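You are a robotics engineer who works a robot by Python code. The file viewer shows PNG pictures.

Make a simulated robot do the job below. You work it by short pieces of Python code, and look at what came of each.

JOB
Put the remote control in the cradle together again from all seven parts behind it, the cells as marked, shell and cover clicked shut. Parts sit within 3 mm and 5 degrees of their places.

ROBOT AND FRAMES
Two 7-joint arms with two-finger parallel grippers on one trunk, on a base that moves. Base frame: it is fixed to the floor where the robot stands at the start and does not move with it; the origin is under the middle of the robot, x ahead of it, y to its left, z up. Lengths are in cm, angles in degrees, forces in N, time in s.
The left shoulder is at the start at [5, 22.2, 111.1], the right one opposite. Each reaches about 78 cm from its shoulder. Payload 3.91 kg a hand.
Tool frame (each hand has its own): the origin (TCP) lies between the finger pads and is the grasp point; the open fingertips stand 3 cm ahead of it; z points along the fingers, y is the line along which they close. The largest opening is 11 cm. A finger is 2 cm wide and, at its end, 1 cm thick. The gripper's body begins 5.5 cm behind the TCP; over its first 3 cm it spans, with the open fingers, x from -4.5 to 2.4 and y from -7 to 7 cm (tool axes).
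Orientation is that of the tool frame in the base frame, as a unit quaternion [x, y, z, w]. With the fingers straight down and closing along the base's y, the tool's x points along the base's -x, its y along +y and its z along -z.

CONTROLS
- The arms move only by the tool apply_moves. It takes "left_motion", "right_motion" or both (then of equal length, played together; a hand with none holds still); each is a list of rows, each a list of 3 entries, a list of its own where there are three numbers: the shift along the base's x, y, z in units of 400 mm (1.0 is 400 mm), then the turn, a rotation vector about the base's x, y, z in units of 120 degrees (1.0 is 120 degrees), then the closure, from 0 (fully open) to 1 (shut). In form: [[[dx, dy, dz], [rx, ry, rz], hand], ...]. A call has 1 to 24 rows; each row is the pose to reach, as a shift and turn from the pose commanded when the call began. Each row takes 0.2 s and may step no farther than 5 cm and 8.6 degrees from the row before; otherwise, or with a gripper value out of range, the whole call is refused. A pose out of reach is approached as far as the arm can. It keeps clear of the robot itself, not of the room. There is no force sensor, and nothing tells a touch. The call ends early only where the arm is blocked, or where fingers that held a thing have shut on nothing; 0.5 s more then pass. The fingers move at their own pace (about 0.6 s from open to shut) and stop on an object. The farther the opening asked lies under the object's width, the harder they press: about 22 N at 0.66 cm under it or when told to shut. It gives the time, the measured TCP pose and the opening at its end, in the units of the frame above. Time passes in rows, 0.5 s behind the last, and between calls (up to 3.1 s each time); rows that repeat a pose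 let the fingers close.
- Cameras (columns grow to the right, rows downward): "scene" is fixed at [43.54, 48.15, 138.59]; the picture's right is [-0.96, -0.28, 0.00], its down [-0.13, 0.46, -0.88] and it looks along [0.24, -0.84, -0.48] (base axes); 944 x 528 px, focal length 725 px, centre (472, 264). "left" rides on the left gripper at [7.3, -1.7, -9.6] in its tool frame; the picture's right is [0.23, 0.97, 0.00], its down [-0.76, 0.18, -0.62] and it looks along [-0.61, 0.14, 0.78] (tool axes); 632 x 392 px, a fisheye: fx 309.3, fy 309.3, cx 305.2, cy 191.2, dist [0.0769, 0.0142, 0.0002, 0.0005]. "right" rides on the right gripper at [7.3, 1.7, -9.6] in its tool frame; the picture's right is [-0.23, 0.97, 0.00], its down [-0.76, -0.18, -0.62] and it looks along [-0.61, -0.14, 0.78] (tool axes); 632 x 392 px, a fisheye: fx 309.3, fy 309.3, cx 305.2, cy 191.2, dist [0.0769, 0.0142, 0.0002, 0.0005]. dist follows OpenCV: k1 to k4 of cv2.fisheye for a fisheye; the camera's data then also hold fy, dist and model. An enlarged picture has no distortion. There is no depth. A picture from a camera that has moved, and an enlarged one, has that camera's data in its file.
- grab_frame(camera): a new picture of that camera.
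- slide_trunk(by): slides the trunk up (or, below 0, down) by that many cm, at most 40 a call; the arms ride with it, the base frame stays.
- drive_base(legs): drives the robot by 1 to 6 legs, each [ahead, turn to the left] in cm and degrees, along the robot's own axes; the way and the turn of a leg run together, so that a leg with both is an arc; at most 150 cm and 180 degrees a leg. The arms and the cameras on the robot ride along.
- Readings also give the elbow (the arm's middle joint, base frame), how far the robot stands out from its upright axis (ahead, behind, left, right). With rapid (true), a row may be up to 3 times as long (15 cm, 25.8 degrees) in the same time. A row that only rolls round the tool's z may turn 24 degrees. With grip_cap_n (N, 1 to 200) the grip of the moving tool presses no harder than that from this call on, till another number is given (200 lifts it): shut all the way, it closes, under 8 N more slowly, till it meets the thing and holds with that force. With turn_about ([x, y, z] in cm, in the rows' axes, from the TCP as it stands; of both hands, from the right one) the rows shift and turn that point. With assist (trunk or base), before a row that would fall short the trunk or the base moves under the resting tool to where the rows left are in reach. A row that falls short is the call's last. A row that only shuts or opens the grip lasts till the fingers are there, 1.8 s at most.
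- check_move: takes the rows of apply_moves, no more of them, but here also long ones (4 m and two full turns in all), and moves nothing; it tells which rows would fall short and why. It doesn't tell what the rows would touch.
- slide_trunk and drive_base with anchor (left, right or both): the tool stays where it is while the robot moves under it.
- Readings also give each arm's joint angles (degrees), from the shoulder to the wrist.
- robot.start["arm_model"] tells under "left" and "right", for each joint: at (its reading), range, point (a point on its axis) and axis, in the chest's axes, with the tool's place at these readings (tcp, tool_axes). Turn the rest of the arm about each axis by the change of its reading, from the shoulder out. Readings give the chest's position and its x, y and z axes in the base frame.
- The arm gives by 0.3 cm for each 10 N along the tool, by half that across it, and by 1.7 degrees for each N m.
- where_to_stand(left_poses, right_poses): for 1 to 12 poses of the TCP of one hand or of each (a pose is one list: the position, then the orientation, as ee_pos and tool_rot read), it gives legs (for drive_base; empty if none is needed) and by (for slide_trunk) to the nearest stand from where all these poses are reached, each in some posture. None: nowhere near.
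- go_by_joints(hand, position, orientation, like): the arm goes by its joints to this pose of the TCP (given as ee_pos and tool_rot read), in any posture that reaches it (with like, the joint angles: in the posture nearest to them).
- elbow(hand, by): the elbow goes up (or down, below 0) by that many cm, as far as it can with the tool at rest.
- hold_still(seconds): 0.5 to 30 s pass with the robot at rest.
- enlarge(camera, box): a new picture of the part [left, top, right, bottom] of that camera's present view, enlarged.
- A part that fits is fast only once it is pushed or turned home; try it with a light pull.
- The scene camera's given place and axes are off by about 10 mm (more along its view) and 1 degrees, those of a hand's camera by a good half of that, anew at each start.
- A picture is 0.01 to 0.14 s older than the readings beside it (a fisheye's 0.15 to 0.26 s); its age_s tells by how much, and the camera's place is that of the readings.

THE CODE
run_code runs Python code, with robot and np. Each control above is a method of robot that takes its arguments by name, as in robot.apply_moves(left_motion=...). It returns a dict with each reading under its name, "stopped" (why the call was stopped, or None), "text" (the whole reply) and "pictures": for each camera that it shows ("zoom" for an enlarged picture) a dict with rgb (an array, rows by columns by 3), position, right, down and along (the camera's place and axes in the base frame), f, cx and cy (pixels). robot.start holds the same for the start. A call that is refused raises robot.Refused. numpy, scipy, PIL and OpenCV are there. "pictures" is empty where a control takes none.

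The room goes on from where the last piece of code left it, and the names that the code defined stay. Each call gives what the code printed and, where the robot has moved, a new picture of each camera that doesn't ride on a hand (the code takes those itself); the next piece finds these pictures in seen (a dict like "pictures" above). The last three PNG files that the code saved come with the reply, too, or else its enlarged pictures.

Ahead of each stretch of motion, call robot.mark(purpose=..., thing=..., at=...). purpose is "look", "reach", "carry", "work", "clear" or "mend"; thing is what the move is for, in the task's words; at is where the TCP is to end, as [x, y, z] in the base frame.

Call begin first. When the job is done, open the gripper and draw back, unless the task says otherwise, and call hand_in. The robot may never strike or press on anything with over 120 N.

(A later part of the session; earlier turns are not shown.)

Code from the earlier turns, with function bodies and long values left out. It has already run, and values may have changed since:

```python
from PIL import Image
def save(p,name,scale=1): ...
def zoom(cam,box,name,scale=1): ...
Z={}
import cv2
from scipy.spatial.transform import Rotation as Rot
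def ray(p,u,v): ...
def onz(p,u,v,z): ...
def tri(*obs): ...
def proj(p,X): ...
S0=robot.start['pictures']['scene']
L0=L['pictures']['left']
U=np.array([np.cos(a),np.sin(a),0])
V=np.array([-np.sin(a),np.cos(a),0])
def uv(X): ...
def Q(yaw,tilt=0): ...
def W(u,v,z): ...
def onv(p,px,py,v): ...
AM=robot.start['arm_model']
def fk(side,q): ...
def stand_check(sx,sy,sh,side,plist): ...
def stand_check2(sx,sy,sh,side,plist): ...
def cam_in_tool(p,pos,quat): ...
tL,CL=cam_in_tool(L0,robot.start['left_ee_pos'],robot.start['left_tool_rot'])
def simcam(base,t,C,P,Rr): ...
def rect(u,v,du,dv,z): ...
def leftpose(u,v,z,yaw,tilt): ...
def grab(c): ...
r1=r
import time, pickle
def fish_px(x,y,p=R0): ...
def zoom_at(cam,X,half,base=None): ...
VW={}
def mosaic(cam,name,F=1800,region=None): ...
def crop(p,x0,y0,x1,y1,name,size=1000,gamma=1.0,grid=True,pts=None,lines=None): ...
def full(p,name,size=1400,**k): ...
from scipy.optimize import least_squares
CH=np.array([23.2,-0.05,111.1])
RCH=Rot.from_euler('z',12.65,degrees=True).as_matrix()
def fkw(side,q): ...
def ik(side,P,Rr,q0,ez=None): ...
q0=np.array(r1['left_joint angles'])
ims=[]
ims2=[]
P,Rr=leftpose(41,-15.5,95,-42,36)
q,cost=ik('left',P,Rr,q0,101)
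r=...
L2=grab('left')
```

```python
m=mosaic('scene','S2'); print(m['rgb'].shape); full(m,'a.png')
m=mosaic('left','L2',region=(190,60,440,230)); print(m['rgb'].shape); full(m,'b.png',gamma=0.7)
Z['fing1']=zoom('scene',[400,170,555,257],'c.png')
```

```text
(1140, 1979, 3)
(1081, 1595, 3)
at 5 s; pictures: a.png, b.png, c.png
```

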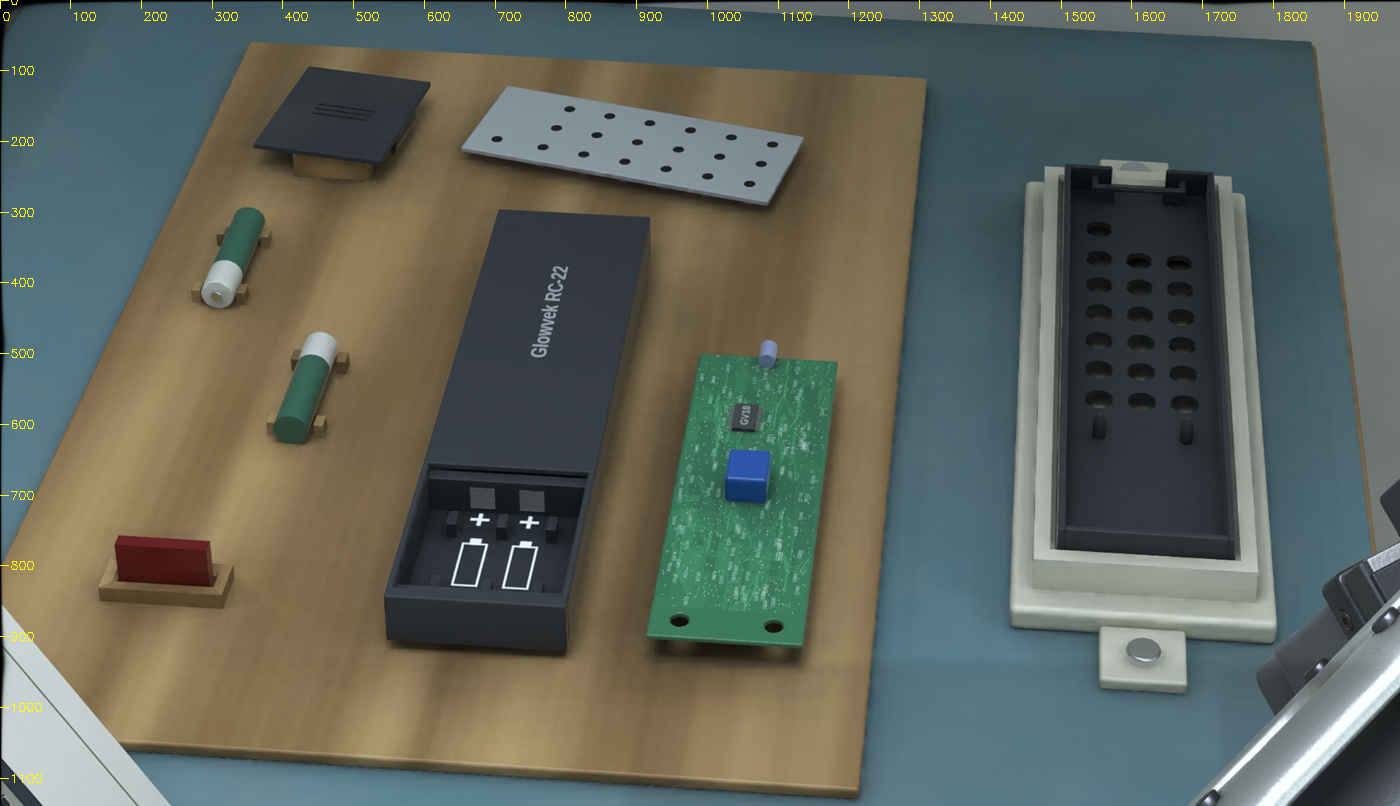

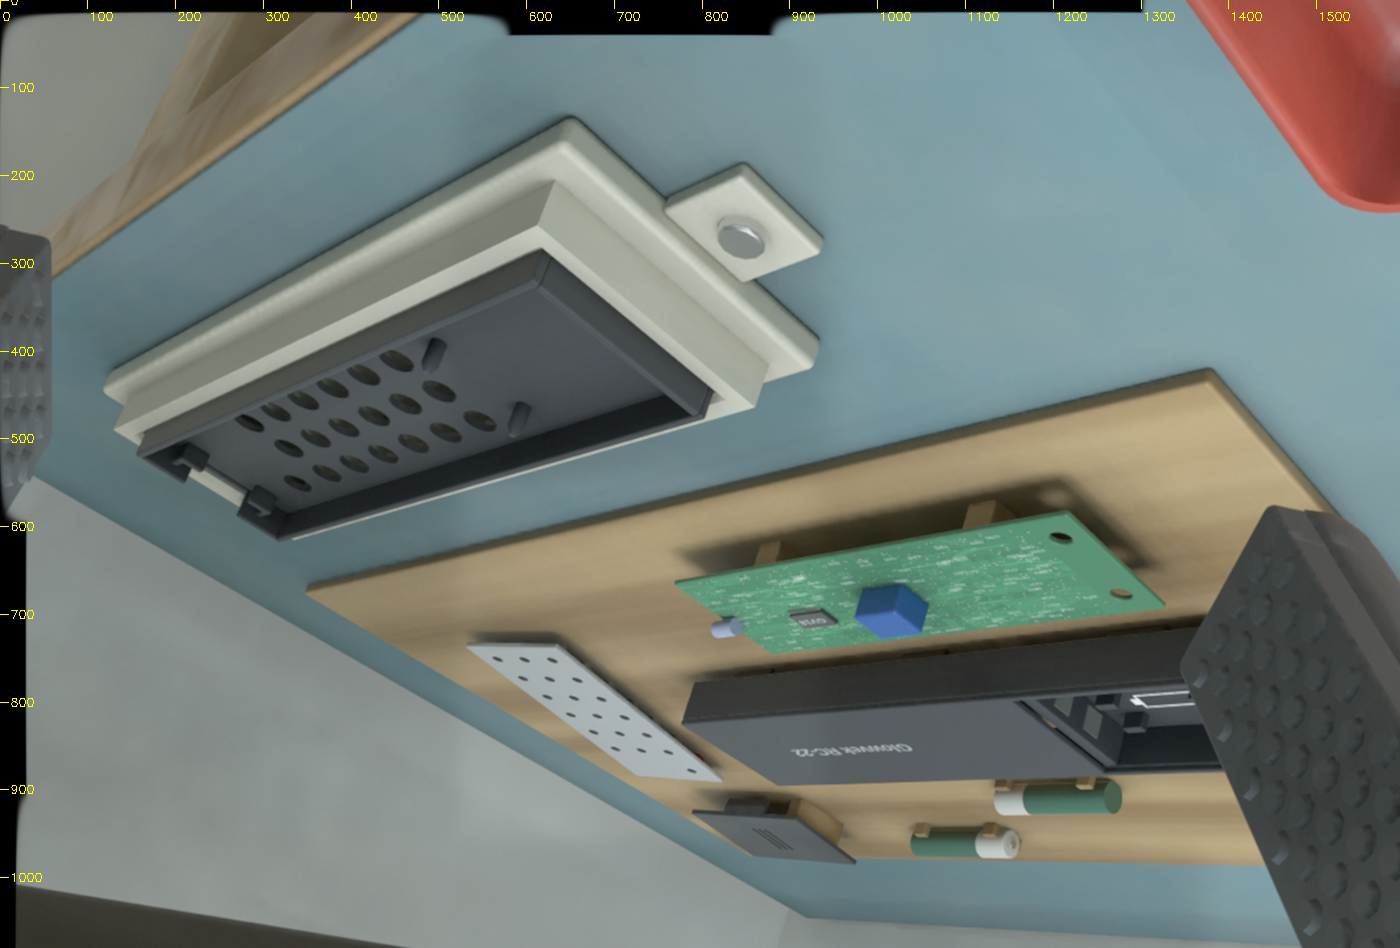

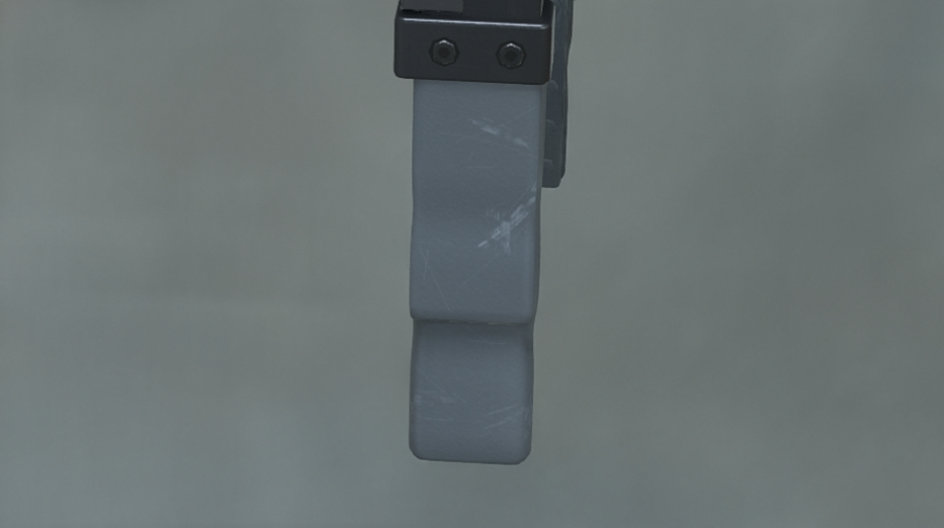

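```python
for k,n,c in [('L_cr','L0','left'),('R_cr','R0','right')]:
    VW[n]=dict(Z[k],cam=c,name=n)
VW['R0b']=dict(Z['R_pcb'],cam='right',name='R0b',same='R0')
sS,sR,sL,sL1=1979/1400,3105/1400,1595/1400,1775/1400
OBS={}  # (view,point)->(px,py,sigma)
def ob(view,s,sig,**pts):
    for k,(x,y) in pts.items(): OBS[(view,k)]=(x*s,y*s,sig)
ob('S2',sS,2,m00=(772,144),m02=(749,183),m50=(569,109),m62=(497,139),pc_a=(837,362),pc_b=(700,354),pc_c=(647,635),pc_d=(802,645),ph0=(774,626),ph1=(679,620),pl0=(529,523),pl1=(479,519),h62=(1099,229),h02=(1099,399),h00=(1184,404),scn=(1143,649),bc=(926,79),bc2=(860,791),w0=(210,542),w1=(118,536))
ob('R1',sR,3,m00=(372,443),m02=(428,443),m50=(408,579),m62=(464,605),pc_a=(622,311),pc_b=(648,408),pc_c=(943,342),pc_d=(940,235),ph0=(924,260),ph1=(927,326),pl0=(834,450),pl1=(837,478),h62=(350,139),scf=(215,133),bc=(200,362),bc2=(1040,150),w0=(913,595),w1=(914,637))
ob('L2',sL,2,m00=(497,659),m02=(552,661),m50=(615,749),m62=(691,770),pc_a=(675,582),pc_b=(772,654),pc_c=(1165,605),pc_d=(1069,512),ph0=(1061,538),ph1=(1121,594),h62=(298,483),h02=(480,421),h00=(397,361),scn=(741,241),bc=(306,591),bc2=(1211,378))
ob('L1',sL1,2,pl0=(570,66),pl1=(592,158),w0=(970,583),w1=(999,699))
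ob('R0',1,1.5,m00=(178,590),m02=(227,582),pc_a=(408,481),pc_b=(434,537),h62=(175,422),h02=(377,353),scf=(56,424),bc=(27,552))
ob('R0b',1,1.5,m00=(62,374),m02=(107,366),pc_a=(266,276),pc_b=(289,326),pl1=(452,337),h62=(60,225),h02=(239,163))
ob('L0',1,1.5,m00=(275,564),m02=(317,572),pc_a=(440,526),h62=(224,395),h02=(389,396),h00=(363,346),scn=(568,367),scf=(128,365),bc=(139,489))
def Cm(p):
    A=np.stack([p['right'],p['down'],p['along']],1); u_,_,vt=np.linalg.svd(A); return u_@vt
MOUNT={c:np.zeros(6) for c in('scene','left','right')}; DV={}; PT={}
def corrected(p,mount=None,dv=None):
    mount=MOUNT[p['cam']] if mount is None else mount
    dv=DV.get(p.get('same',p.get('name')),np.zeros(6)) if dv is None else dv
    C=Cm(p); q=dict(p); q['position']=np.array(p['position'])+C@mount[:3]+dv[:3]
    A=Rot.from_rotvec(dv[3:],degrees=True).as_matrix()@C@Rot.from_rotvec(mount[3:],degrees=True).as_matrix()
    q['right'],q['down'],q['along']=A.T; return q
def cv(n): return corrected(VW[n])
EXTRA=[]
def BA(verbose=True):
    global MOUNT
    from collections import Counter
    cnt=Counter(k[1] for k in OBS); names=sorted(k for k in cnt if cnt[k]>=2)
    views=sorted({k[0] for k in OBS}); poses=sorted({VW[v].get('same',v) for v in views})
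    for n in names:
        if n not in PT: PT[n]=tri(*[(cv(v),)+OBS[(v,k)][:2] for (v,k) in OBS if k==n])[0]
    cams=['scene','left','right']
    x0=np.concatenate([MOUNT[c] for c in cams]+[DV.get(v,np.zeros(6)) for v in poses]+[PT[n] for n in names])
    idx={n:i for i,n in enumerate(names)}
    D={v:(np.array([idx[k] for (w,k) in OBS if w==v and k in idx]),np.array([OBS[(w,k)] for (w,k) in OBS if w==v and k in idx])) for v in views}
    def unpack(x):
        return {c:x[6*i:6*i+6] for i,c in enumerate(cams)},{v:x[18+6*i:24+6*i] for i,v in enumerate(poses)},x[18+6*len(poses):].reshape(-1,3)
    def f(x,rep=False):
        Mo,Dv,X=unpack(x); out=[]
        for v in views:
            i,o=D[v]; e=proj(corrected(VW[v],Mo[VW[v]['cam']],Dv[VW[v].get('same',v)]),X[i])-o[:,:2]
            if rep: n_=np.linalg.norm(e,axis=1); print(v,len(i),'med px %.2f'%np.median(n_),'max %.1f'%n_.max(),names[i[n_.argmax()]],'dv',Dv[VW[v].get('same',v)])
            e=(e/o[:,2:]).ravel(); out.append(e/(1+(e/2)**2)**0.25)
        out+= [Mo['scene']/[.8,.8,1.2,.8,.8,.8],Mo['left']/.45,Mo['right']/.45]
        for v in poses: out.append(Dv[v]/np.array([.1,.1,.1,.08,.08,.08]))
        Pd={n:X[i] for n,i in idx.items()}
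        for g in EXTRA: out.append(np.ravel(g(Mo,Dv,Pd)))
        return np.concatenate(out)
    s=least_squares(f,x0,method='lm'); Mo,Dv,X=unpack(s.x); MOUNT=Mo; DV.update(Dv); PT.update({n:X[i] for n,i in idx.items()})
    if verbose:
        f(s.x,True); sd=np.sqrt(np.diag(np.linalg.inv(s.jac.T@s.jac)))
        for i,c in enumerate(cams): print(c,Mo[c],'sd',sd[6*i:6*i+6])
BA()
for n in PT: print(n,uv(PT[n]))
```

```text
L0 9 med px 0.56 max 1.1 pc_a dv [ 0.017 -0.138  0.099 -0.099 -0.035 -0.005]
L1 4 med px 81.15 max 148.7 pl1 dv [-0.023  0.096 -0.063  0.086 -0.02  -0.052]
L2 16 med px 0.82 max 1.5 bc2 dv [ 0.038  0.026 -0.029  0.031  0.038  0.029]
R0 8 med px 0.38 max 1.5 m02 dv [-0.001 -0.022 -0.041 -0.005  0.    -0.026]
R0b 7 med px 0.87 max 2.2 pl1 dv [-0.001 -0.022 -0.041 -0.005  0.    -0.026]
R1 18 med px 1.27 max 4.2 w1 dv [-0.036  0.034  0.044 -0.002  0.014  0.028]
S2 20 med px 1.02 max 8.2 pl0 dv [ 0.005  0.004 -0.011 -0.006  0.008  0.004]
scene [-0.369  0.674  0.464  0.372  0.113 -0.965] sd [0.369 0.413 0.386 0.266 0.237 0.238]
left [ 0.161  0.387 -0.071 -0.88  -0.674  0.392] sd [0.218 0.289 0.181 0.226 0.242 0.21 ]
right [ 0.237 -0.461 -0.46   0.404 -0.13  -0.196] sd [0.315 0.279 0.234 0.226 0.257 0.212]
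bc [ 56.639 -57.488  80.806]
bc2 [ 56.51  -21.87   80.682]
h00 [ 47.872 -37.618  81.894]
h02 [ 50.433 -37.601  81.929]
h62 [ 50.428 -46.715  81.978]
m00 [ 61.593 -51.462  81.594]
m02 [ 62.137 -48.959  81.585]
m50 [ 68.824 -52.926  81.687]
m62 [ 70.973 -50.753  81.68 ]
pc_a [ 58.393 -38.665  81.944]
pc_b [ 62.575 -38.633  82.031]
pc_c [ 62.542 -25.937  81.931]
pc_d [ 58.366 -25.927  81.889]
ph0 [ 59.158 -26.585  81.956]
ph1 [ 61.738 -26.581  81.979]
pl0 [ 66.594 -30.919  81.621]
pl1 [ 67.994 -30.884  81.597]
scf [ 49.13  -51.896  81.046]
scn [ 49.148 -27.721  80.896]
w0 [ 74.914 -27.819  82.467]
w1 [ 77.498 -27.911  82.534]
at 5 s; pictures: none, as the robot has not moved
```

```python
ob('L1',sL1,2,pl0=(723,66),pl1=(751,158)); BA(False)
from scipy.ndimage import map_coordinates, gaussian_filter1d
def gray(p):
    if '_g' not in p: p['_g']=cv2.GaussianBlur(p['rgb'].astype(np.float32).mean(2),(0,0),0.7)
    return p['_g']
def samp(p,X):
    sh=X.shape[:-1]; px=proj(p,X.reshape(-1,3)); return map_coordinates(gray(p),[px[:,1],px[:,0]],order=1,cval=0).reshape(sh)
def topview(p,c,du,dv,res=100,gamma=1):
    # picture right = -v, picture up = +u (as the robot sees it)
    vs=np.arange(dv,-dv,-1/res); us=np.arange(du,-du,-1/res)
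    X=W(*c)+us[:,None,None]*U+vs[None,:,None]*V; px=proj(p,X.reshape(-1,3)).reshape(len(us),len(vs),2).astype(np.float32)
    im=cv2.remap(p['rgb'],px[...,0],px[...,1],cv2.INTER_CUBIC)
    return (255*(im/255.)**gamma).astype(np.uint8)
def fitcircle(p,X,rad,rng=0.12,it=3):
    X=X.copy(); th=np.linspace(0,2*np.pi,48,endpoint=False); D=np.stack([np.cos(th),np.sin(th),0*th],1)
    for _ in range(it):
        rs=np.linspace(max(rad-rng,0.01),rad+rng,61); I=samp(p,X+D[:,None]*rs[None,:,None])
        if I.min()<=0.5: return None
        G=gaussian_filter1d(I,3,axis=1,order=1,mode='nearest'); k=G.argmax(1); r_=rs[k]; w=np.clip(G.max(1)/np.median(G.max(1)),0,1)
        A=np.stack([np.cos(th),np.sin(th),th*0+1],1); ww=w.copy()
        for _ in range(5):
            s=np.linalg.lstsq(A*ww[:,None],r_*ww,rcond=None)[0]; e=r_-A@s; ww=w/(1+(e/0.015)**2)
        X[:2]+=s[:2]; rng=max(rng*0.7,0.06)
    return X,s[2],np.median(abs(e))
def gridpts(pre,pts):
    A=np.array([[1,(int(k[1]) if k[1]!='6' else 6.2),int(k[2])] for k in pts]); c=np.linalg.lstsq(A,np.array([PT[k] for k in pts]),rcond=None)[0]
    return {f'{pre}{i}{j}':np.array([1,i if i<6 else 6.2,j])@c for i in range(7) for j in range(3) if i<6 or j==2}
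MG=gridpts('m',['m00','m02','m50','m62']); HG=gridpts('h',['h00','h02','h62'])
def auto_circles(v,G,rad,sig=0.6,rng=0.12,tol=0.03):
    gray(VW[v]); p=cv(v); out=[]
    for n,X in G.items():
        r_=fitcircle(p,X,rad,rng)
        if r_ is not None and r_[2]<0.012 and abs(r_[1]-rad)<tol: OBS[(v,n)]=tuple(proj(p,r_[0])[0])+(sig,); out.append(r_[1:])
        else: OBS.pop((v,n),None)
    print(v,list(G)[0],len(out),np.median(out,0) if out else '')
for v in ['S2','R1','L2','L0','R0','R0b']:
    auto_circles(v,MG,0.2); auto_circles(v,HG,0.39,0.8)
def match_patch(ref,v,X,half=0.5,srch=0.2,res=60):
    a=topview(cv(ref),uv(X),half,half,res).astype(np.float32).mean(2); b=topview(cv(v),uv(X),half+srch,half+srch,res).astype(np.float32).mean(2)
    if b.min()<1: return None
    a=cv2.GaussianBlur(a,(0,0),1.2);b=cv2.GaussianBlur(b,(0,0),1.2)
    c=cv2.matchTemplate(b,a,cv2.TM_CCOEFF_NORMED); i,j=np.unravel_index(c.argmax(),c.shape)
    if min(i,j)==0 or i==c.shape[0]-1 or j==c.shape[1]-1: return None
    di=0.5*(c[i-1,j]-c[i+1,j])/(c[i-1,j]-2*c[i,j]+c[i+1,j]); dj=0.5*(c[i,j-1]-c[i,j+1])/(c[i,j-1]-2*c[i,j]+c[i,j+1])
    return X-U*((i+di)/res-srch)-V*((j+dj)/res-srch),c[i,j]
TEX={}
for i,u in enumerate([59.0,61.95]):
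    for j,v in enumerate([-37.9,-35.5,-30.3,-28.0]): TEX[f'pt{i}{j}']=W(u,v,81.95)
TEX['tx0']=onz(cv('R1'),625*sR,522*sR,83.0);TEX['tx1']=onz(cv('R1'),698*sR,508*sR,83.0)
TEX['tx0']=tri((cv('R1'),625*sR,522*sR),(cv('S2'),559*sS,276*sS))[0];TEX['tx1']=onz(cv('R1'),698*sR,508*sR,TEX['tx0'][2])
TEX['pl0']=PT['pl0'];TEX['pl1']=PT['pl1']
def auto_tex(v,names=None,ref='R1',srch=0.2,thr=0.7):
    ok=[]
    for n in names or TEX:
        X=TEX[n] if (ref,n) not in OBS or n not in PT else onz(cv(ref),*OBS[(ref,n)][:2],PT[n][2])
        OBS[(ref,n)]=tuple(proj(cv(ref),X)[0])+(0.6,)
        r_=match_patch(ref,v,X,0.3 if n.startswith('pl') else 0.5,srch)
        if r_ is not None and r_[1]>thr: OBS[(v,n)]=tuple(proj(cv(v),r_[0])[0])+(0.6,); ok.append((n,round(float(r_[1]),2)))
    print(v,ok)
for v in ['S2','L2','L1','R0','R0b']: auto_tex(v)
def flat(Mo,Dv,P):
    out=[]
    for g in [[n for n in P if n[0]=='m' and len(n)==3],[n for n in P if n[0]=='h' and len(n)==3],[n for n in P if n[:2]=='pt']]:
        z=np.array([P[n][2] for n in g]); out+=list((z-z.mean())/0.01)
    return out
EXTRA=[flat]
t=time.time();BA();print(time.time()-t)
for n in sorted(PT): print(n,uv(PT[n]))
```

```text
S2 m00 19 [0.188 0.003]
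S2 h00 0 
R1 m00 19 [0.192 0.002]
R1 h00 0 
L2 m00 8 [0.187 0.011]
L2 h00 1 [0.414 0.012]
L0 m00 0 
L0 h00 1 [0.419 0.011]
R0 m00 3 [0.176 0.007]
R0 h00 2 [0.419 0.009]
R0b m00 1 [0.173 0.009]
R0b h00 5 [0.412 0.01 ]
S2 [('tx0', 0.99), ('tx1', 0.98), ('pl0', 0.97), ('pl1', 0.97)]
L2 [('tx1', 0.89)]
L1 [('pl0', 0.96), ('pl1', 0.96)]
R0 [('pt00', 0.85), ('pt01', 0.93), ('pt02', 0.95), ('tx1', 0.93), ('pl1', 0.94)]
R0b [('pt00', 0.83), ('pt01', 0.91), ('pt02', 0.93), ('pt03', 0.92), ('pt12', 0.86), ('pt13', 0.77), ('tx1', 0.91), ('pl1', 0.93)]
L0 5 med px 0.84 max 1.3 pc_a dv [-0.045 -0.07   0.007 -0.026  0.009 -0.056]
L1 4 med px 0.18 max 1.2 w0 dv [ 0.045  0.027 -0.014  0.01  -0.012  0.025]
L2 19 med px 0.22 max 1.3 bc2 dv [ 0.037  0.044  0.014 -0.002  0.001  0.023]
R0 14 med px 0.27 max 1.0 bc dv [ 0.016 -0.044 -0.027 -0.014  0.016 -0.045]
R0b 12 med px 0.24 max 0.8 pc_b dv [ 0.016 -0.044 -0.027 -0.014  0.016 -0.045]
R1 40 med px 0.09 max 5.5 w0 dv [-0.059  0.043  0.02   0.012  0.007  0.048]
S2 34 med px 0.12 max 2.4 bc dv [ 0.006  0.001 -0.    -0.002  0.012  0.004]
scene [-0.389 -0.012  0.183 -0.161  0.201 -1.289] sd [0.281 0.312 0.341 0.17  0.201 0.154]
left [-0.061  0.413 -0.076 -0.256 -0.443  0.078] sd [0.197 0.279 0.166 0.141 0.213 0.16 ]
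right [ 0.066 -0.619 -0.317  0.627 -0.063 -0.151] sd [0.297 0.263 0.216 0.171 0.199 0.177]
0.5476737022399902
bc [ 56.461 -57.593  80.379]
bc2 [ 56.284 -21.911  80.419]
h00 [ 47.597 -37.615  81.727]
h02 [ 50.159 -37.591  81.745]
h50 [ 47.654 -45.14   81.674]
h62 [ 50.243 -46.806  81.674]
m00 [ 61.429 -51.586  81.128]
m01 [ 61.695 -50.323  81.129]
m02 [ 61.959 -49.059  81.128]
m10 [ 62.886 -51.888  81.128]
m11 [ 63.153 -50.624  81.129]
m12 [ 63.418 -49.364  81.128]
m20 [ 64.347 -52.19   81.129]
m21 [ 64.61  -50.927  81.129]
m22 [ 64.876 -49.665  81.129]
m30 [ 65.801 -52.492  81.128]
m31 [ 66.066 -51.23   81.129]
m32 [ 66.33  -49.967  81.129]
m40 [ 67.254 -52.794  81.129]
m41 [ 67.518 -51.532  81.129]
m42 [ 67.784 -50.268  81.129]
m50 [ 68.711 -53.097  81.13 ]
m51 [ 68.974 -51.832  81.129]
m52 [ 69.24  -50.57   81.129]
m62 [ 70.892 -50.913  81.13 ]
pc_a [ 58.195 -38.734  81.599]
pc_b [ 62.403 -38.709  81.65 ]
pc_c [ 62.356 -25.984  81.607]
pc_d [ 58.155 -25.976  81.606]
ph0 [ 58.952 -26.634  81.663]
ph1 [ 61.548 -26.629  81.661]
pl0 [ 66.449 -30.892  81.114]
pl1 [ 67.894 -30.905  81.117]
pt00 [ 59.107 -38.     81.675]
pt01 [ 59.105 -35.584  81.675]
pt02 [ 59.1   -30.351  81.675]
pt03 [ 59.099 -28.034  81.676]
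pt12 [ 62.069 -30.346  81.675]
pt13 [ 62.066 -28.032  81.675]
scf [ 48.927 -51.972  80.738]
scn [ 48.859 -27.731  80.727]
tx0 [ 67.207 -41.011  82.487]
tx1 [ 67.263 -37.506  82.502]
w0 [ 74.836 -27.952  82.18 ]
w1 [ 77.449 -27.999  82.136]
at 5 s; pictures: none, as the robot has not moved
```

```python
CMD=dict(P=np.array([63.66,-23.1,106.77]),R=Q(12.66),h=0.0,yaw=12.66)
LOG=[]
def clos(w): return float(np.clip(1-w/11.0,0,1))
def bez(ctrl,s):
    pts=[np.array(c,float) for c in ctrl]
    while len(pts)>1: pts=[a*(1-s)+b*s for a,b in zip(pts[:-1],pts[1:])]
    return pts[0]
def plan(P,yaw=None,h=None,via=(),n=None,step=3.5,tilt=None,rs=(0,1),hs=(0,1),start=None):
    st=start or CMD; yaw=st['yaw'] if yaw is None else yaw; h=st['h'] if h is None else h
    T0=(st['R']*Q(st['yaw']).inv()).as_rotvec(); T1=T0 if tilt is None else np.radians(np.array(tilt,float))
    ss=np.linspace(0,1,200); c=np.array([bez([st['P'],*via,P],s) for s in ss]); Ls=np.r_[0,np.cumsum(np.linalg.norm(np.diff(c,axis=0),axis=1))]+ss*1e-9
    N=n or 2
    while True:
        out=[]
        for k in range(1,N+1):
            t=k/N; e=0.5*t+0.5*(3*t*t-2*t**3); s=np.interp(e*Ls[-1],Ls,ss)
            er=np.clip((t-rs[0])/(rs[1]-rs[0]),0,1); er=0.7*er+0.3*(3*er*er-2*er**3); eh=np.clip((t-hs[0])/(hs[1]-hs[0]),0,1)
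            y=st['yaw']+(yaw-st['yaw'])*er
            out.append(dict(P=bez([st['P'],*via,P],s),yaw=y,R=Rot.from_rotvec(T0+(T1-T0)*er)*Q(y),h=st['h']+(h-st['h'])*eh))
        seq=[st]+out
        if max(np.linalg.norm(a['P']-b['P']) for a,b in zip(seq,out))<=step and max((a['R']*b['R'].inv()).magnitude() for a,b in zip(seq,out))<=np.radians(8.4): return out
        N+=1
def rows_of(seq,st=None):
    st=st or CMD; rows=[]; prev=np.zeros(3)
    for s in seq:
        rv=(s['R']*st['R'].inv()).as_rotvec(degrees=True); n_=np.linalg.norm(rv)
        if n_>90:
            alt=rv*(n_-360)/n_
            if np.linalg.norm(alt-prev)<np.linalg.norm(rv-prev): rv=alt
        prev=rv; rows.append([[float(k) for k in (s['P']-st['P'])/40],[float(k) for k in rv/120],float(s['h'])])
    return rows
def check(seq):
    k=int(np.ceil(len(seq)/24)); rows=rows_of(seq)[::-1][::k][::-1]
    return robot.check_move(right_motion=rows)['text']
def run(seq,purpose=None,thing=None,**kw):
    global CMD,last
    c=check(seq)
    if 'every row is in reach' not in c: print('NOT RUN:',c); return None
    if purpose: robot.mark(purpose=purpose,thing=thing,at=[round(float(k),2) for k in seq[-1]['P']])
    for i in range(0,len(seq),24):
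        part=seq[i:i+24]; r=robot.apply_moves(right_motion=rows_of(part),**kw); CMD=dict(part[-1]); last=r
        LOG.append((dict(CMD),{k:v for k,v in r.items() if k!='pictures'}))
        if r['stopped']: print('STOPPED',r['text']); break
    p,Rm,_=fkw('right',r['right_joint angles'])
    print(len(seq),'rows; t',r['clock'],'cmd',uv(CMD['P']),'read-cmd',uv(np.array(r['right_ee_pos'])-CMD['P']),'fk-cmd',uv(p-CMD['P']),'rot err',(Rot.from_quat(r['right_tool_rot'])*CMD['R'].inv()).as_rotvec(degrees=True),'open',r['right_opening'])
    print('  q',r['right_joint angles'],'elbow',uv(np.array(r['right_elbow'])),'chest',r['chest position'],'Lelbow',r['left_elbow'])
    extra=[l for l in r['text'].split('\n') if l.split(':')[0] not in robot.start]
    if extra: print(extra)
    return r
MC=PT['m31']+0.1*(PT['m41']-PT['m31']); print(uv(MC))
tgt=np.array([MC[0],MC[1],88.0])
seq=plan(tgt,yaw=0.7,h=clos(6.0),via=[tgt+[0,0,8]],step=4)
r=run(seq,'reach','key mat')
def record(name,cam='right',region=None):
    m=mosaic(cam,name,region=region); m['cmd']=dict(CMD); m['read']=LOG[-1][1]; return m
m=record('R3',region=(130,20,480,300)); full(m,'a.png',gamma=0.7)
```

```text
[ 66.211 -51.26   81.129]
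9 rows; t 7.2 cmd [ 66.211 -51.26   88.   ] read-cmd [-0.158 -0.092 -0.08 ] fk-cmd [-0.158 -0.181 -0.052] rot err [ 0.115 -0.114  0.217] open 6.02
  q [-47.7, 118.9, 20.0, 86.2, -66.0, 61.8, -161.3] elbow [ 40.243 -53.254 120.1  ] chest [23.26, -0.11, 111.13] Lelbow [50.75, 26.95, 100.3]
["right joints allow a turn about the tool's z of: [360.0, -10.0]"]
at 7 s; pictures: scene, a.png
```

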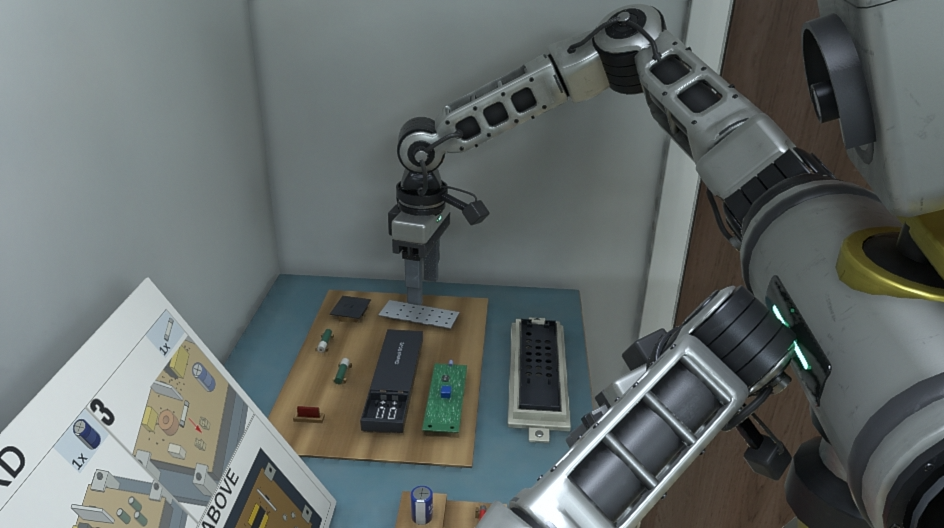

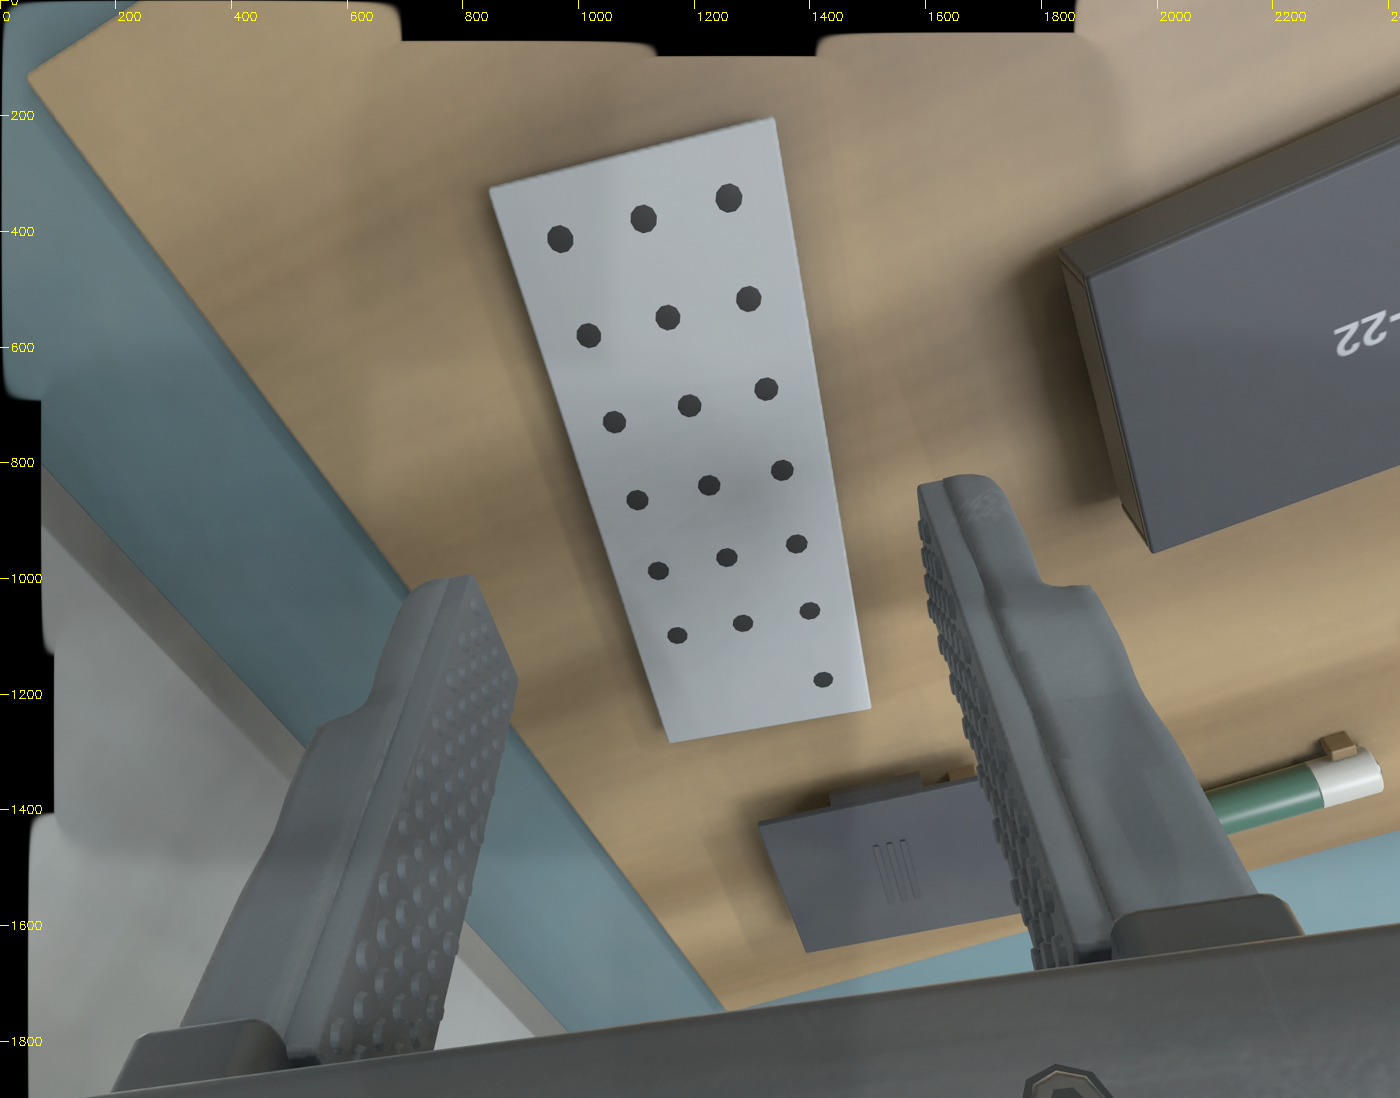

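```python
s3=VW['R3']['rgb'].shape[1]/1400
ob('R3',s3,3,m00=(560,239),m02=(729,198),m50=(677,635),m62=(823,679),bc=(27,77))
BA(False); MG={k:PT[k] for k in MG}; auto_circles('R3',MG,0.195,0.8); BA()
def zv(cam,X,half,name,same=None):
    p=zoom_at(cam,X,half); p=dict(p,cam=cam,name=name); p['cx']-=0.5;p['cy']-=0.5
    if same: p['same']=same
    VW[name]=p; return p
p=zv('scene',CMD['P']-[0,0,2],44,'S3','S2'); full(p,'a.png',1400,gamma=0.7)
p=zv('left',CMD['P']-[0,0,3],40,'L3'); full(p,'b.png',1000,gamma=0.6)
print(p['position'],VW['L2']['position'],VW['R3']['position'],cam_in_tool(VW['R3'],CMD['P'],CMD['R'].as_quat()))
crop(VW['R3'],600,760,1900,1400,'c.png',1500,gamma=0.6)
```

```text
R3 m00 19 [0.196 0.003]
L0 5 med px 0.87 max 1.2 bc dv [-0.068 -0.094  0.032 -0.048  0.011 -0.071]
L1 4 med px 0.36 max 1.1 w0 dv [ 0.085  0.057  0.006  0.017 -0.031  0.043]
L2 19 med px 0.22 max 1.4 bc2 dv [ 0.035  0.03  -0.035  0.023  0.002  0.032]
R0 14 med px 0.27 max 1.3 bc dv [ 0.029 -0.056 -0.036 -0.03   0.022 -0.035]
R0b 12 med px 0.28 max 0.8 pc_b dv [ 0.029 -0.056 -0.036 -0.03   0.022 -0.035]
R1 40 med px 0.16 max 5.1 w0 dv [ 0.04   0.106  0.007  0.022 -0.014  0.081]
R3 20 med px 0.11 max 1.2 bc dv [-0.127 -0.046  0.025  0.012  0.016 -0.041]
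S2 34 med px 0.15 max 2.3 bc dv [ 0.005  0.001  0.001 -0.002  0.012  0.005]
scene [-0.347 -0.08  -0.052 -0.174  0.108 -1.335] sd [0.276 0.304 0.32  0.159 0.18  0.14 ]
left [-0.164  0.4   -0.064 -0.258 -0.372  0.014] sd [0.186 0.27  0.164 0.132 0.179 0.155]
right [-0.248 -0.591 -0.362  0.635  0.017 -0.191] sd [0.25  0.245 0.206 0.137 0.147 0.163]
[34.51  1.03 98.95] [34.47  1.03 99.07] [ 68.35 -34.33  97.51] (array([ 7.305,  1.606, -9.51 ]), array([[-0.222, -0.762, -0.609],
       [ 0.975, -0.174, -0.138],
       [-0.001, -0.624,  0.781]]))
at 7 s; pictures: a.png, b.png, c.png
```

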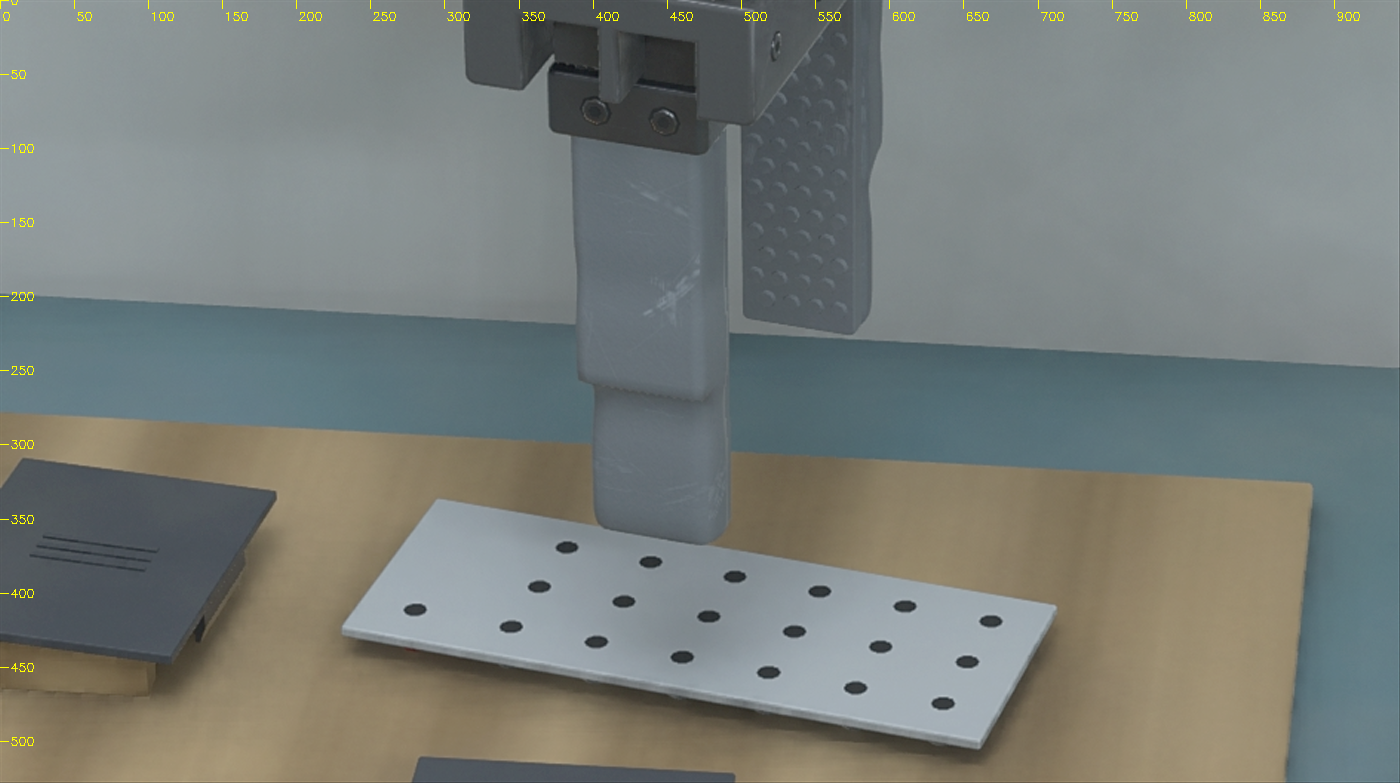

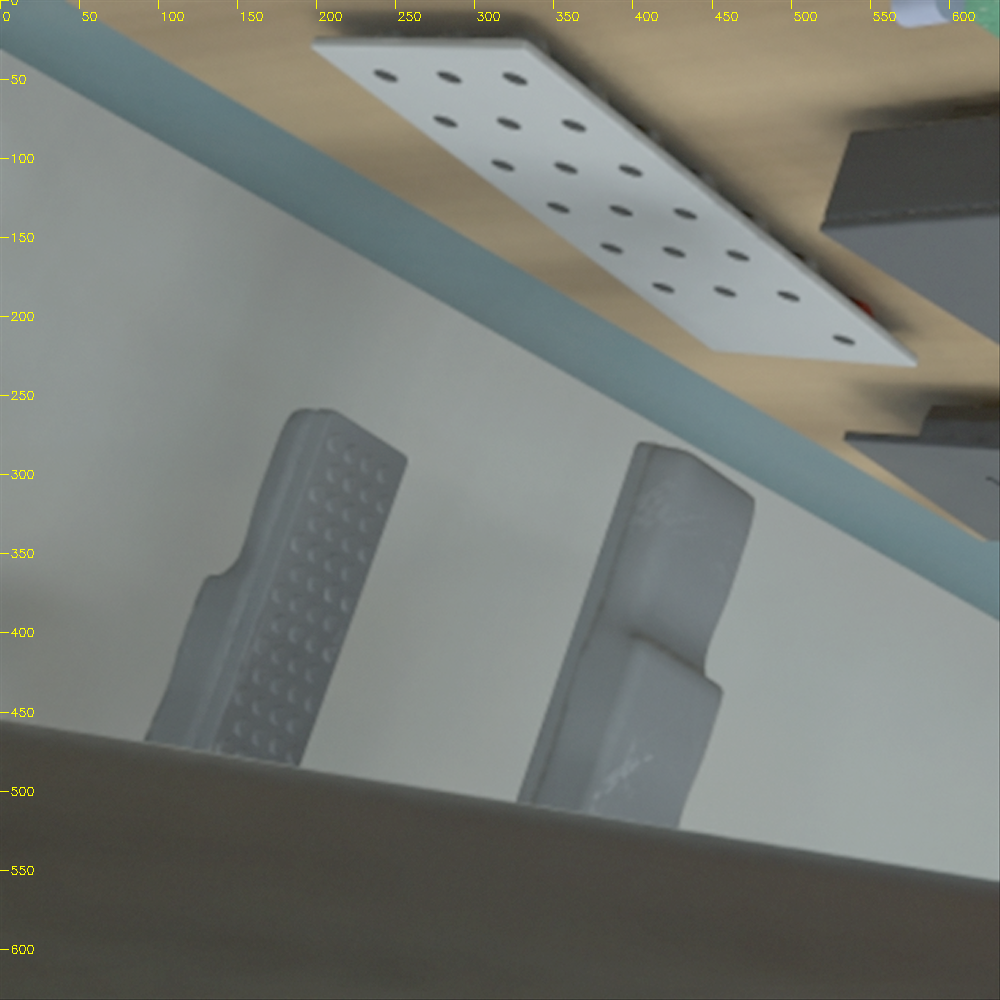

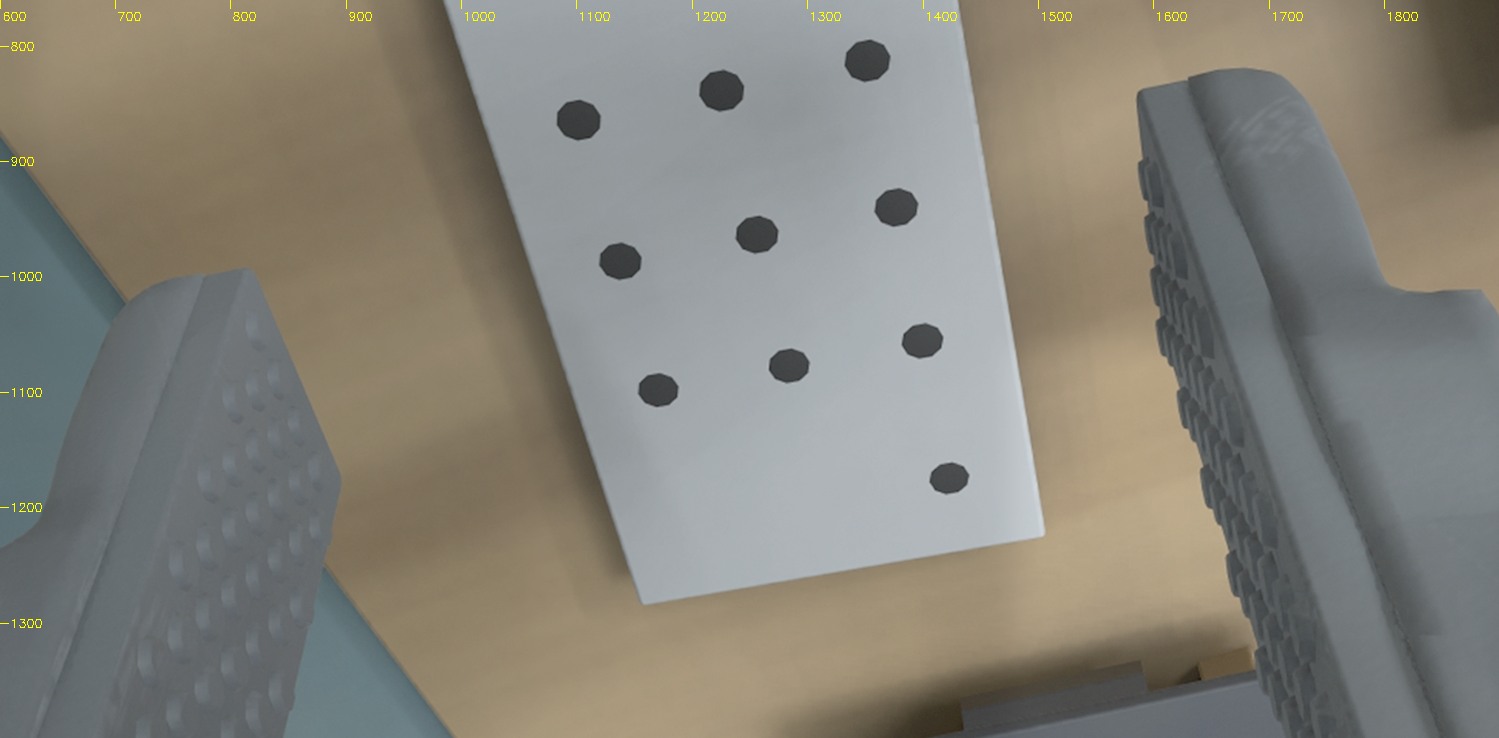

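```python
def as_static(p,ref):
    for k in('position','right','down','along'): p[k]=VW[ref][k]
    p['same']=ref; return p
as_static(VW['L3'],'L2'); gray(VW['L3'])
print('left drift',[uv(fitcircle(cv('L3'),PT[n],0.19)[0]-PT[n])[:2] for n in['m00','m02','m22','m62']])
k=1300/1500
def rc(x,y): return (600+x*k,760+y*k)
ob('R3',1,1.5,f3a=rc(251,266),f3b=rc(342,479),f3c=rc(1136,91))
ob('S3',944/1400,1,f3a=(852,335),f3b=(744,318))
ob('L3',0.632,1,f3a=(330,408),f3b=(408,458),f3c=(637,442))
BA()
for n in['f3a','f3b','f3c']: print(n,CMD['R'].inv().apply(PT[n]-CMD['P']))
a_=crop(VW['R1'],680,1230,1000,1550,None,700,gamma=0.6); b_=crop(VW['R1'],2130,960,2450,1280,None,700,gamma=0.6)
Image.fromarray(np.hstack([a_,b_])).save('a.png')
```

```text
left drift [array([0.014, 0.021]), array([0.   , 0.034]), array([0.004, 0.051]), array([ 0.064, -0.04 ])]
L0 5 med px 0.64 max 1.5 bc dv [-0.058 -0.086  0.035 -0.051  0.004 -0.061]
L1 4 med px 0.39 max 1.3 w0 dv [ 0.083  0.052  0.015  0.009 -0.027  0.048]
L2 19 med px 0.33 max 1.5 bc2 dv [ 0.03   0.024 -0.047  0.037 -0.01   0.024]
L3 3 med px 12.89 max 19.3 f3c dv [ 0.03   0.024 -0.047  0.037 -0.01   0.024]
R0 14 med px 0.27 max 1.1 bc dv [ 0.025 -0.049 -0.031 -0.005  0.005 -0.04 ]
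R0b 12 med px 0.27 max 0.8 pc_b dv [ 0.025 -0.049 -0.031 -0.005  0.005 -0.04 ]
R1 40 med px 0.15 max 5.3 w0 dv [ 0.05   0.111 -0.001  0.032 -0.009  0.082]
R3 23 med px 0.15 max 1.5 bc dv [-0.134 -0.053  0.028 -0.024  0.031 -0.039]
S2 34 med px 0.14 max 2.4 bc2 dv [ 0.005  0.001  0.002 -0.002  0.012  0.005]
S3 2 med px 6.69 max 7.5 f3b dv [ 0.005  0.001  0.002 -0.002  0.012  0.005]
scene [-0.307 -0.116 -0.014 -0.196  0.114 -1.346] sd [0.275 0.304 0.319 0.159 0.18  0.14 ]
left [-0.203  0.392 -0.077 -0.258 -0.368  0.114] sd [0.186 0.27  0.164 0.132 0.18  0.155]
right [-0.216 -0.626 -0.39   0.647 -0.047 -0.196] sd [0.25  0.245 0.206 0.134 0.147 0.163]
f3a [ 1.438 -3.293  2.903]
f3b [-0.446 -3.263  2.851]
f3c [1.35  2.858 3.04 ]
at 7 s; pictures: a.png
```

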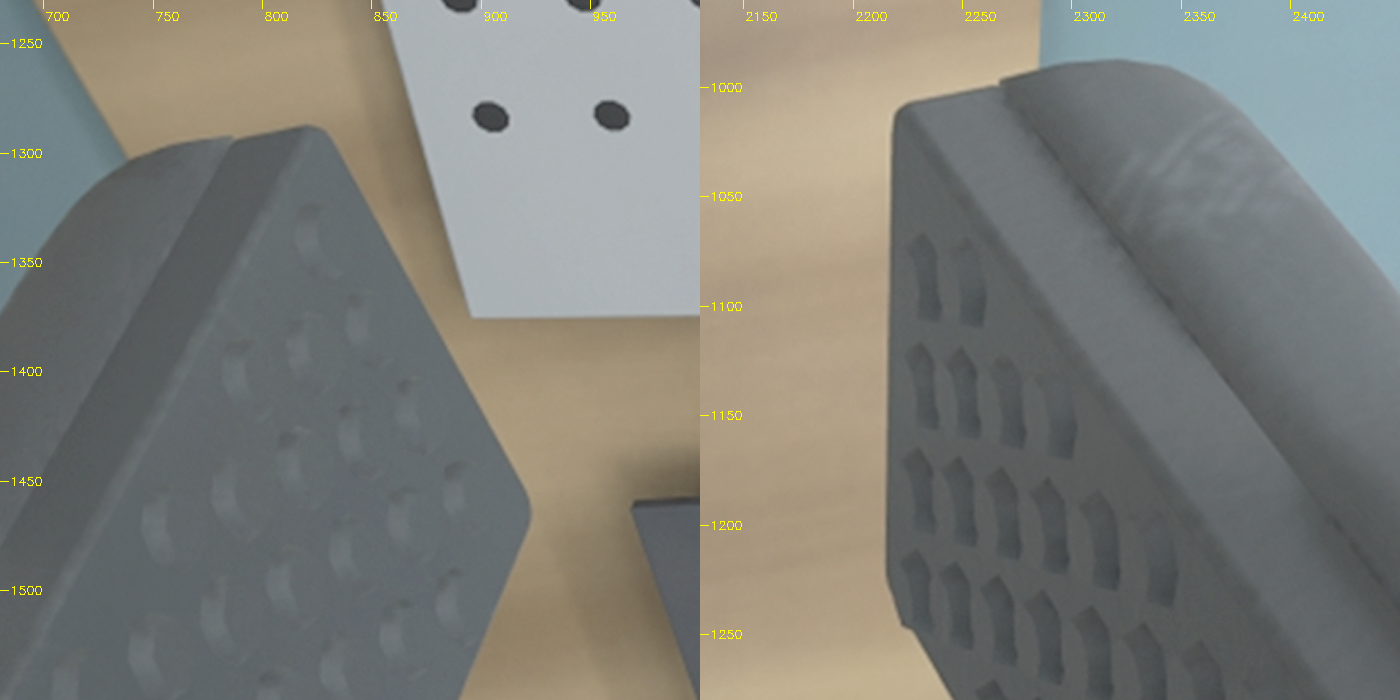

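```python
g=robot.grab_frame(camera='right'); print(g['text']); print({k:v for k,v in g['pictures']['right'].items() if k!='rgb'}, VW['R3']['position'],VW['R3']['right'])
m=record('R4',region=(130,20,480,300))
ob('R4',s3,3,m00=(560,239),m02=(729,198),m50=(677,635),m62=(823,679))
Image.fromarray(np.dstack([VW['R3']['rgb'][...,1],m['rgb'][...,1],m['rgb'][...,1]])).resize((1210,949)).save('a.png')
```

```text
taken
{'position': array([ 68.35, -34.33,  97.51]), 'right': array([0.21 , 0.978, 0.001]), 'down': array([ 0.764, -0.165,  0.624]), 'along': array([ 0.61 , -0.13 , -0.781]), 'f': 309.3, 'cx': 305.2, 'cy': 191.2, 'fy': 309.3, 'dist': array([0.077, 0.014, 0.   , 0.001]), 'model': 'fisheye', 'age_s': 0.189} [ 68.35 -34.33  97.51] [0.21  0.978 0.001]
at 7 s; pictures: a.png
```

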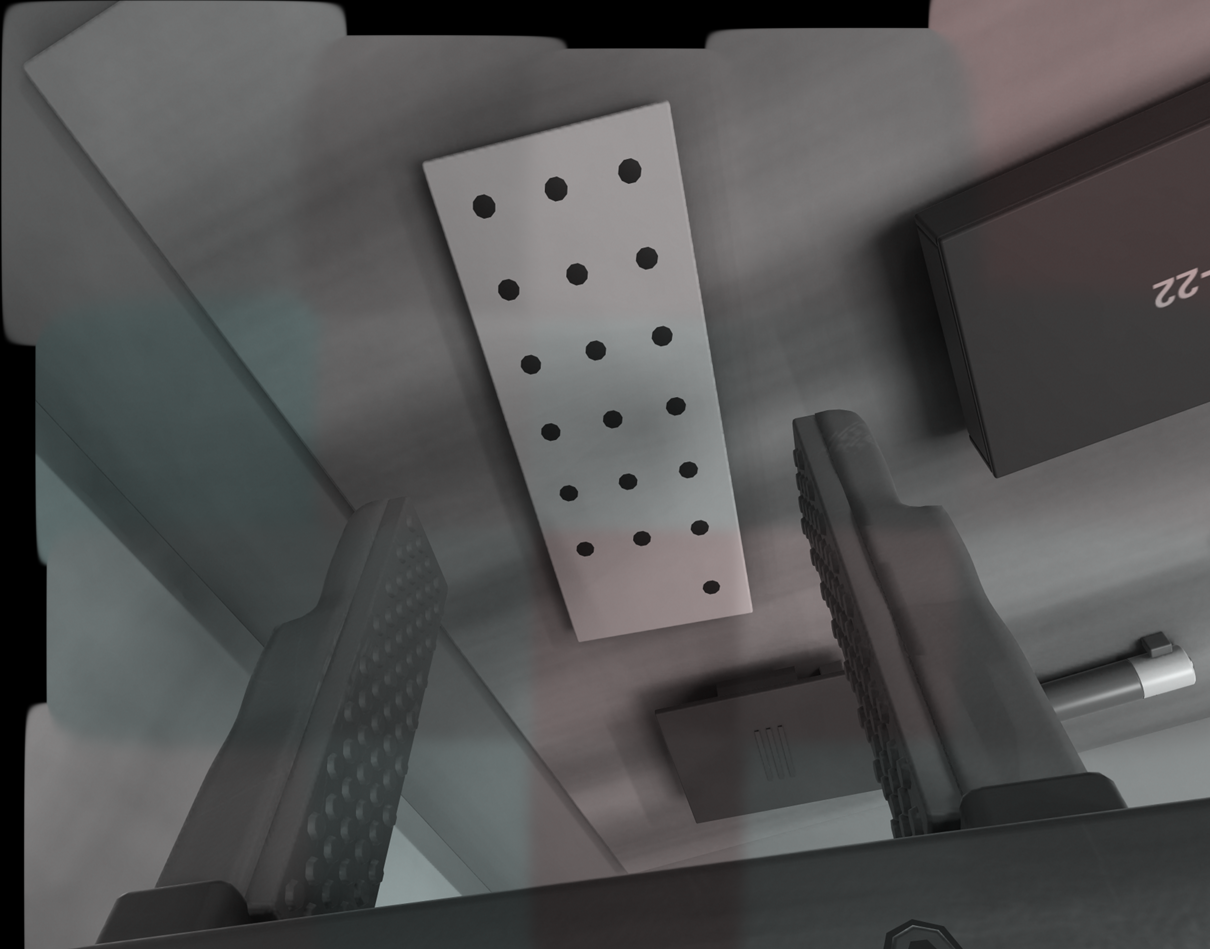

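```python
for kk in [kk for kk in OBS if kk[0]=='R4']: del OBS[kk]
for n in ['f3a','f3b','f3c']:
    for pr in [('R3','S3'),('R3','L3'),('S3','L3')]:
        if all((v,n) in OBS for v in pr):
            X,e=tri(*[(cv(v),)+OBS[(v,n)][:2] for v in pr]); print(n,pr,CMD['R'].inv().apply(X-CMD['P']),e)
for v in ['S3','L3','R3']:
    print(v,[OBS.get((v,n)) for n in['f3a','f3b','f3c']],proj(cv(v),CMD['P']+CMD['R'].apply([[1,-3,3],[-1,-3,3],[1,3,3]])))
gray(VW['S3']);print([uv(fitcircle(cv('S3'),PT[n],0.19)[0]-PT[n])[:2] for n in['m00','m02','m22','m62']])
print(proj(cv('L3'),[PT[n] for n in['m00','m02','m22','m62']])/0.632,VW['L3']['f'])
```

```text
f3a ('R3', 'S3') [ 1.397 -3.36   3.081] [0.05 0.05]
f3a ('R3', 'L3') [ 1.493 -3.127  2.634] [0.112 0.112]
f3a ('S3', 'L3') [ 1.725 -2.647  2.566] [0.092 0.092]
f3b ('R3', 'S3') [-0.503 -3.329  3.054] [0.071 0.071]
f3b ('R3', 'L3') [-0.436 -3.111  2.646] [0.149 0.149]
f3b ('S3', 'L3') [-0.122 -2.531  2.519] [0.083 0.083]
f3c ('R3', 'L3') [1.399 2.925 2.675] [0.174 0.174]
S3 [(574.4914285714285, 225.88571428571427, 1), (501.6685714285714, 214.42285714285714, 1), None] [[552.856 226.404]
 [476.086 213.766]
 [470.769 348.753]]
L3 [(208.56, 257.856, 1), (257.856, 289.456, 1), (402.584, 279.344, 1)] [[225.542 250.493]
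 [274.242 282.299]
 [413.765 268.124]]
R3 [(817.5333333333333, 990.5333333333333, 1.5), (896.4000000000001, 1175.1333333333332, 1.5), (1584.5333333333333, 838.8666666666667, 1.5)] [[ 872.988 1021.937]
 [ 948.27  1207.804]
 [1609.023  878.314]]
[array([0.002, 0.002]), array([ 0.007, -0.001]), array([ 0.005, -0.002]), array([ 0.008, -0.009])]
[[373.19   64.018]
 [502.372  66.228]
 [618.413 158.12 ]
 [832.139 327.336]] 2357.6
at 7 s; pictures: none, as the robot has not moved
```

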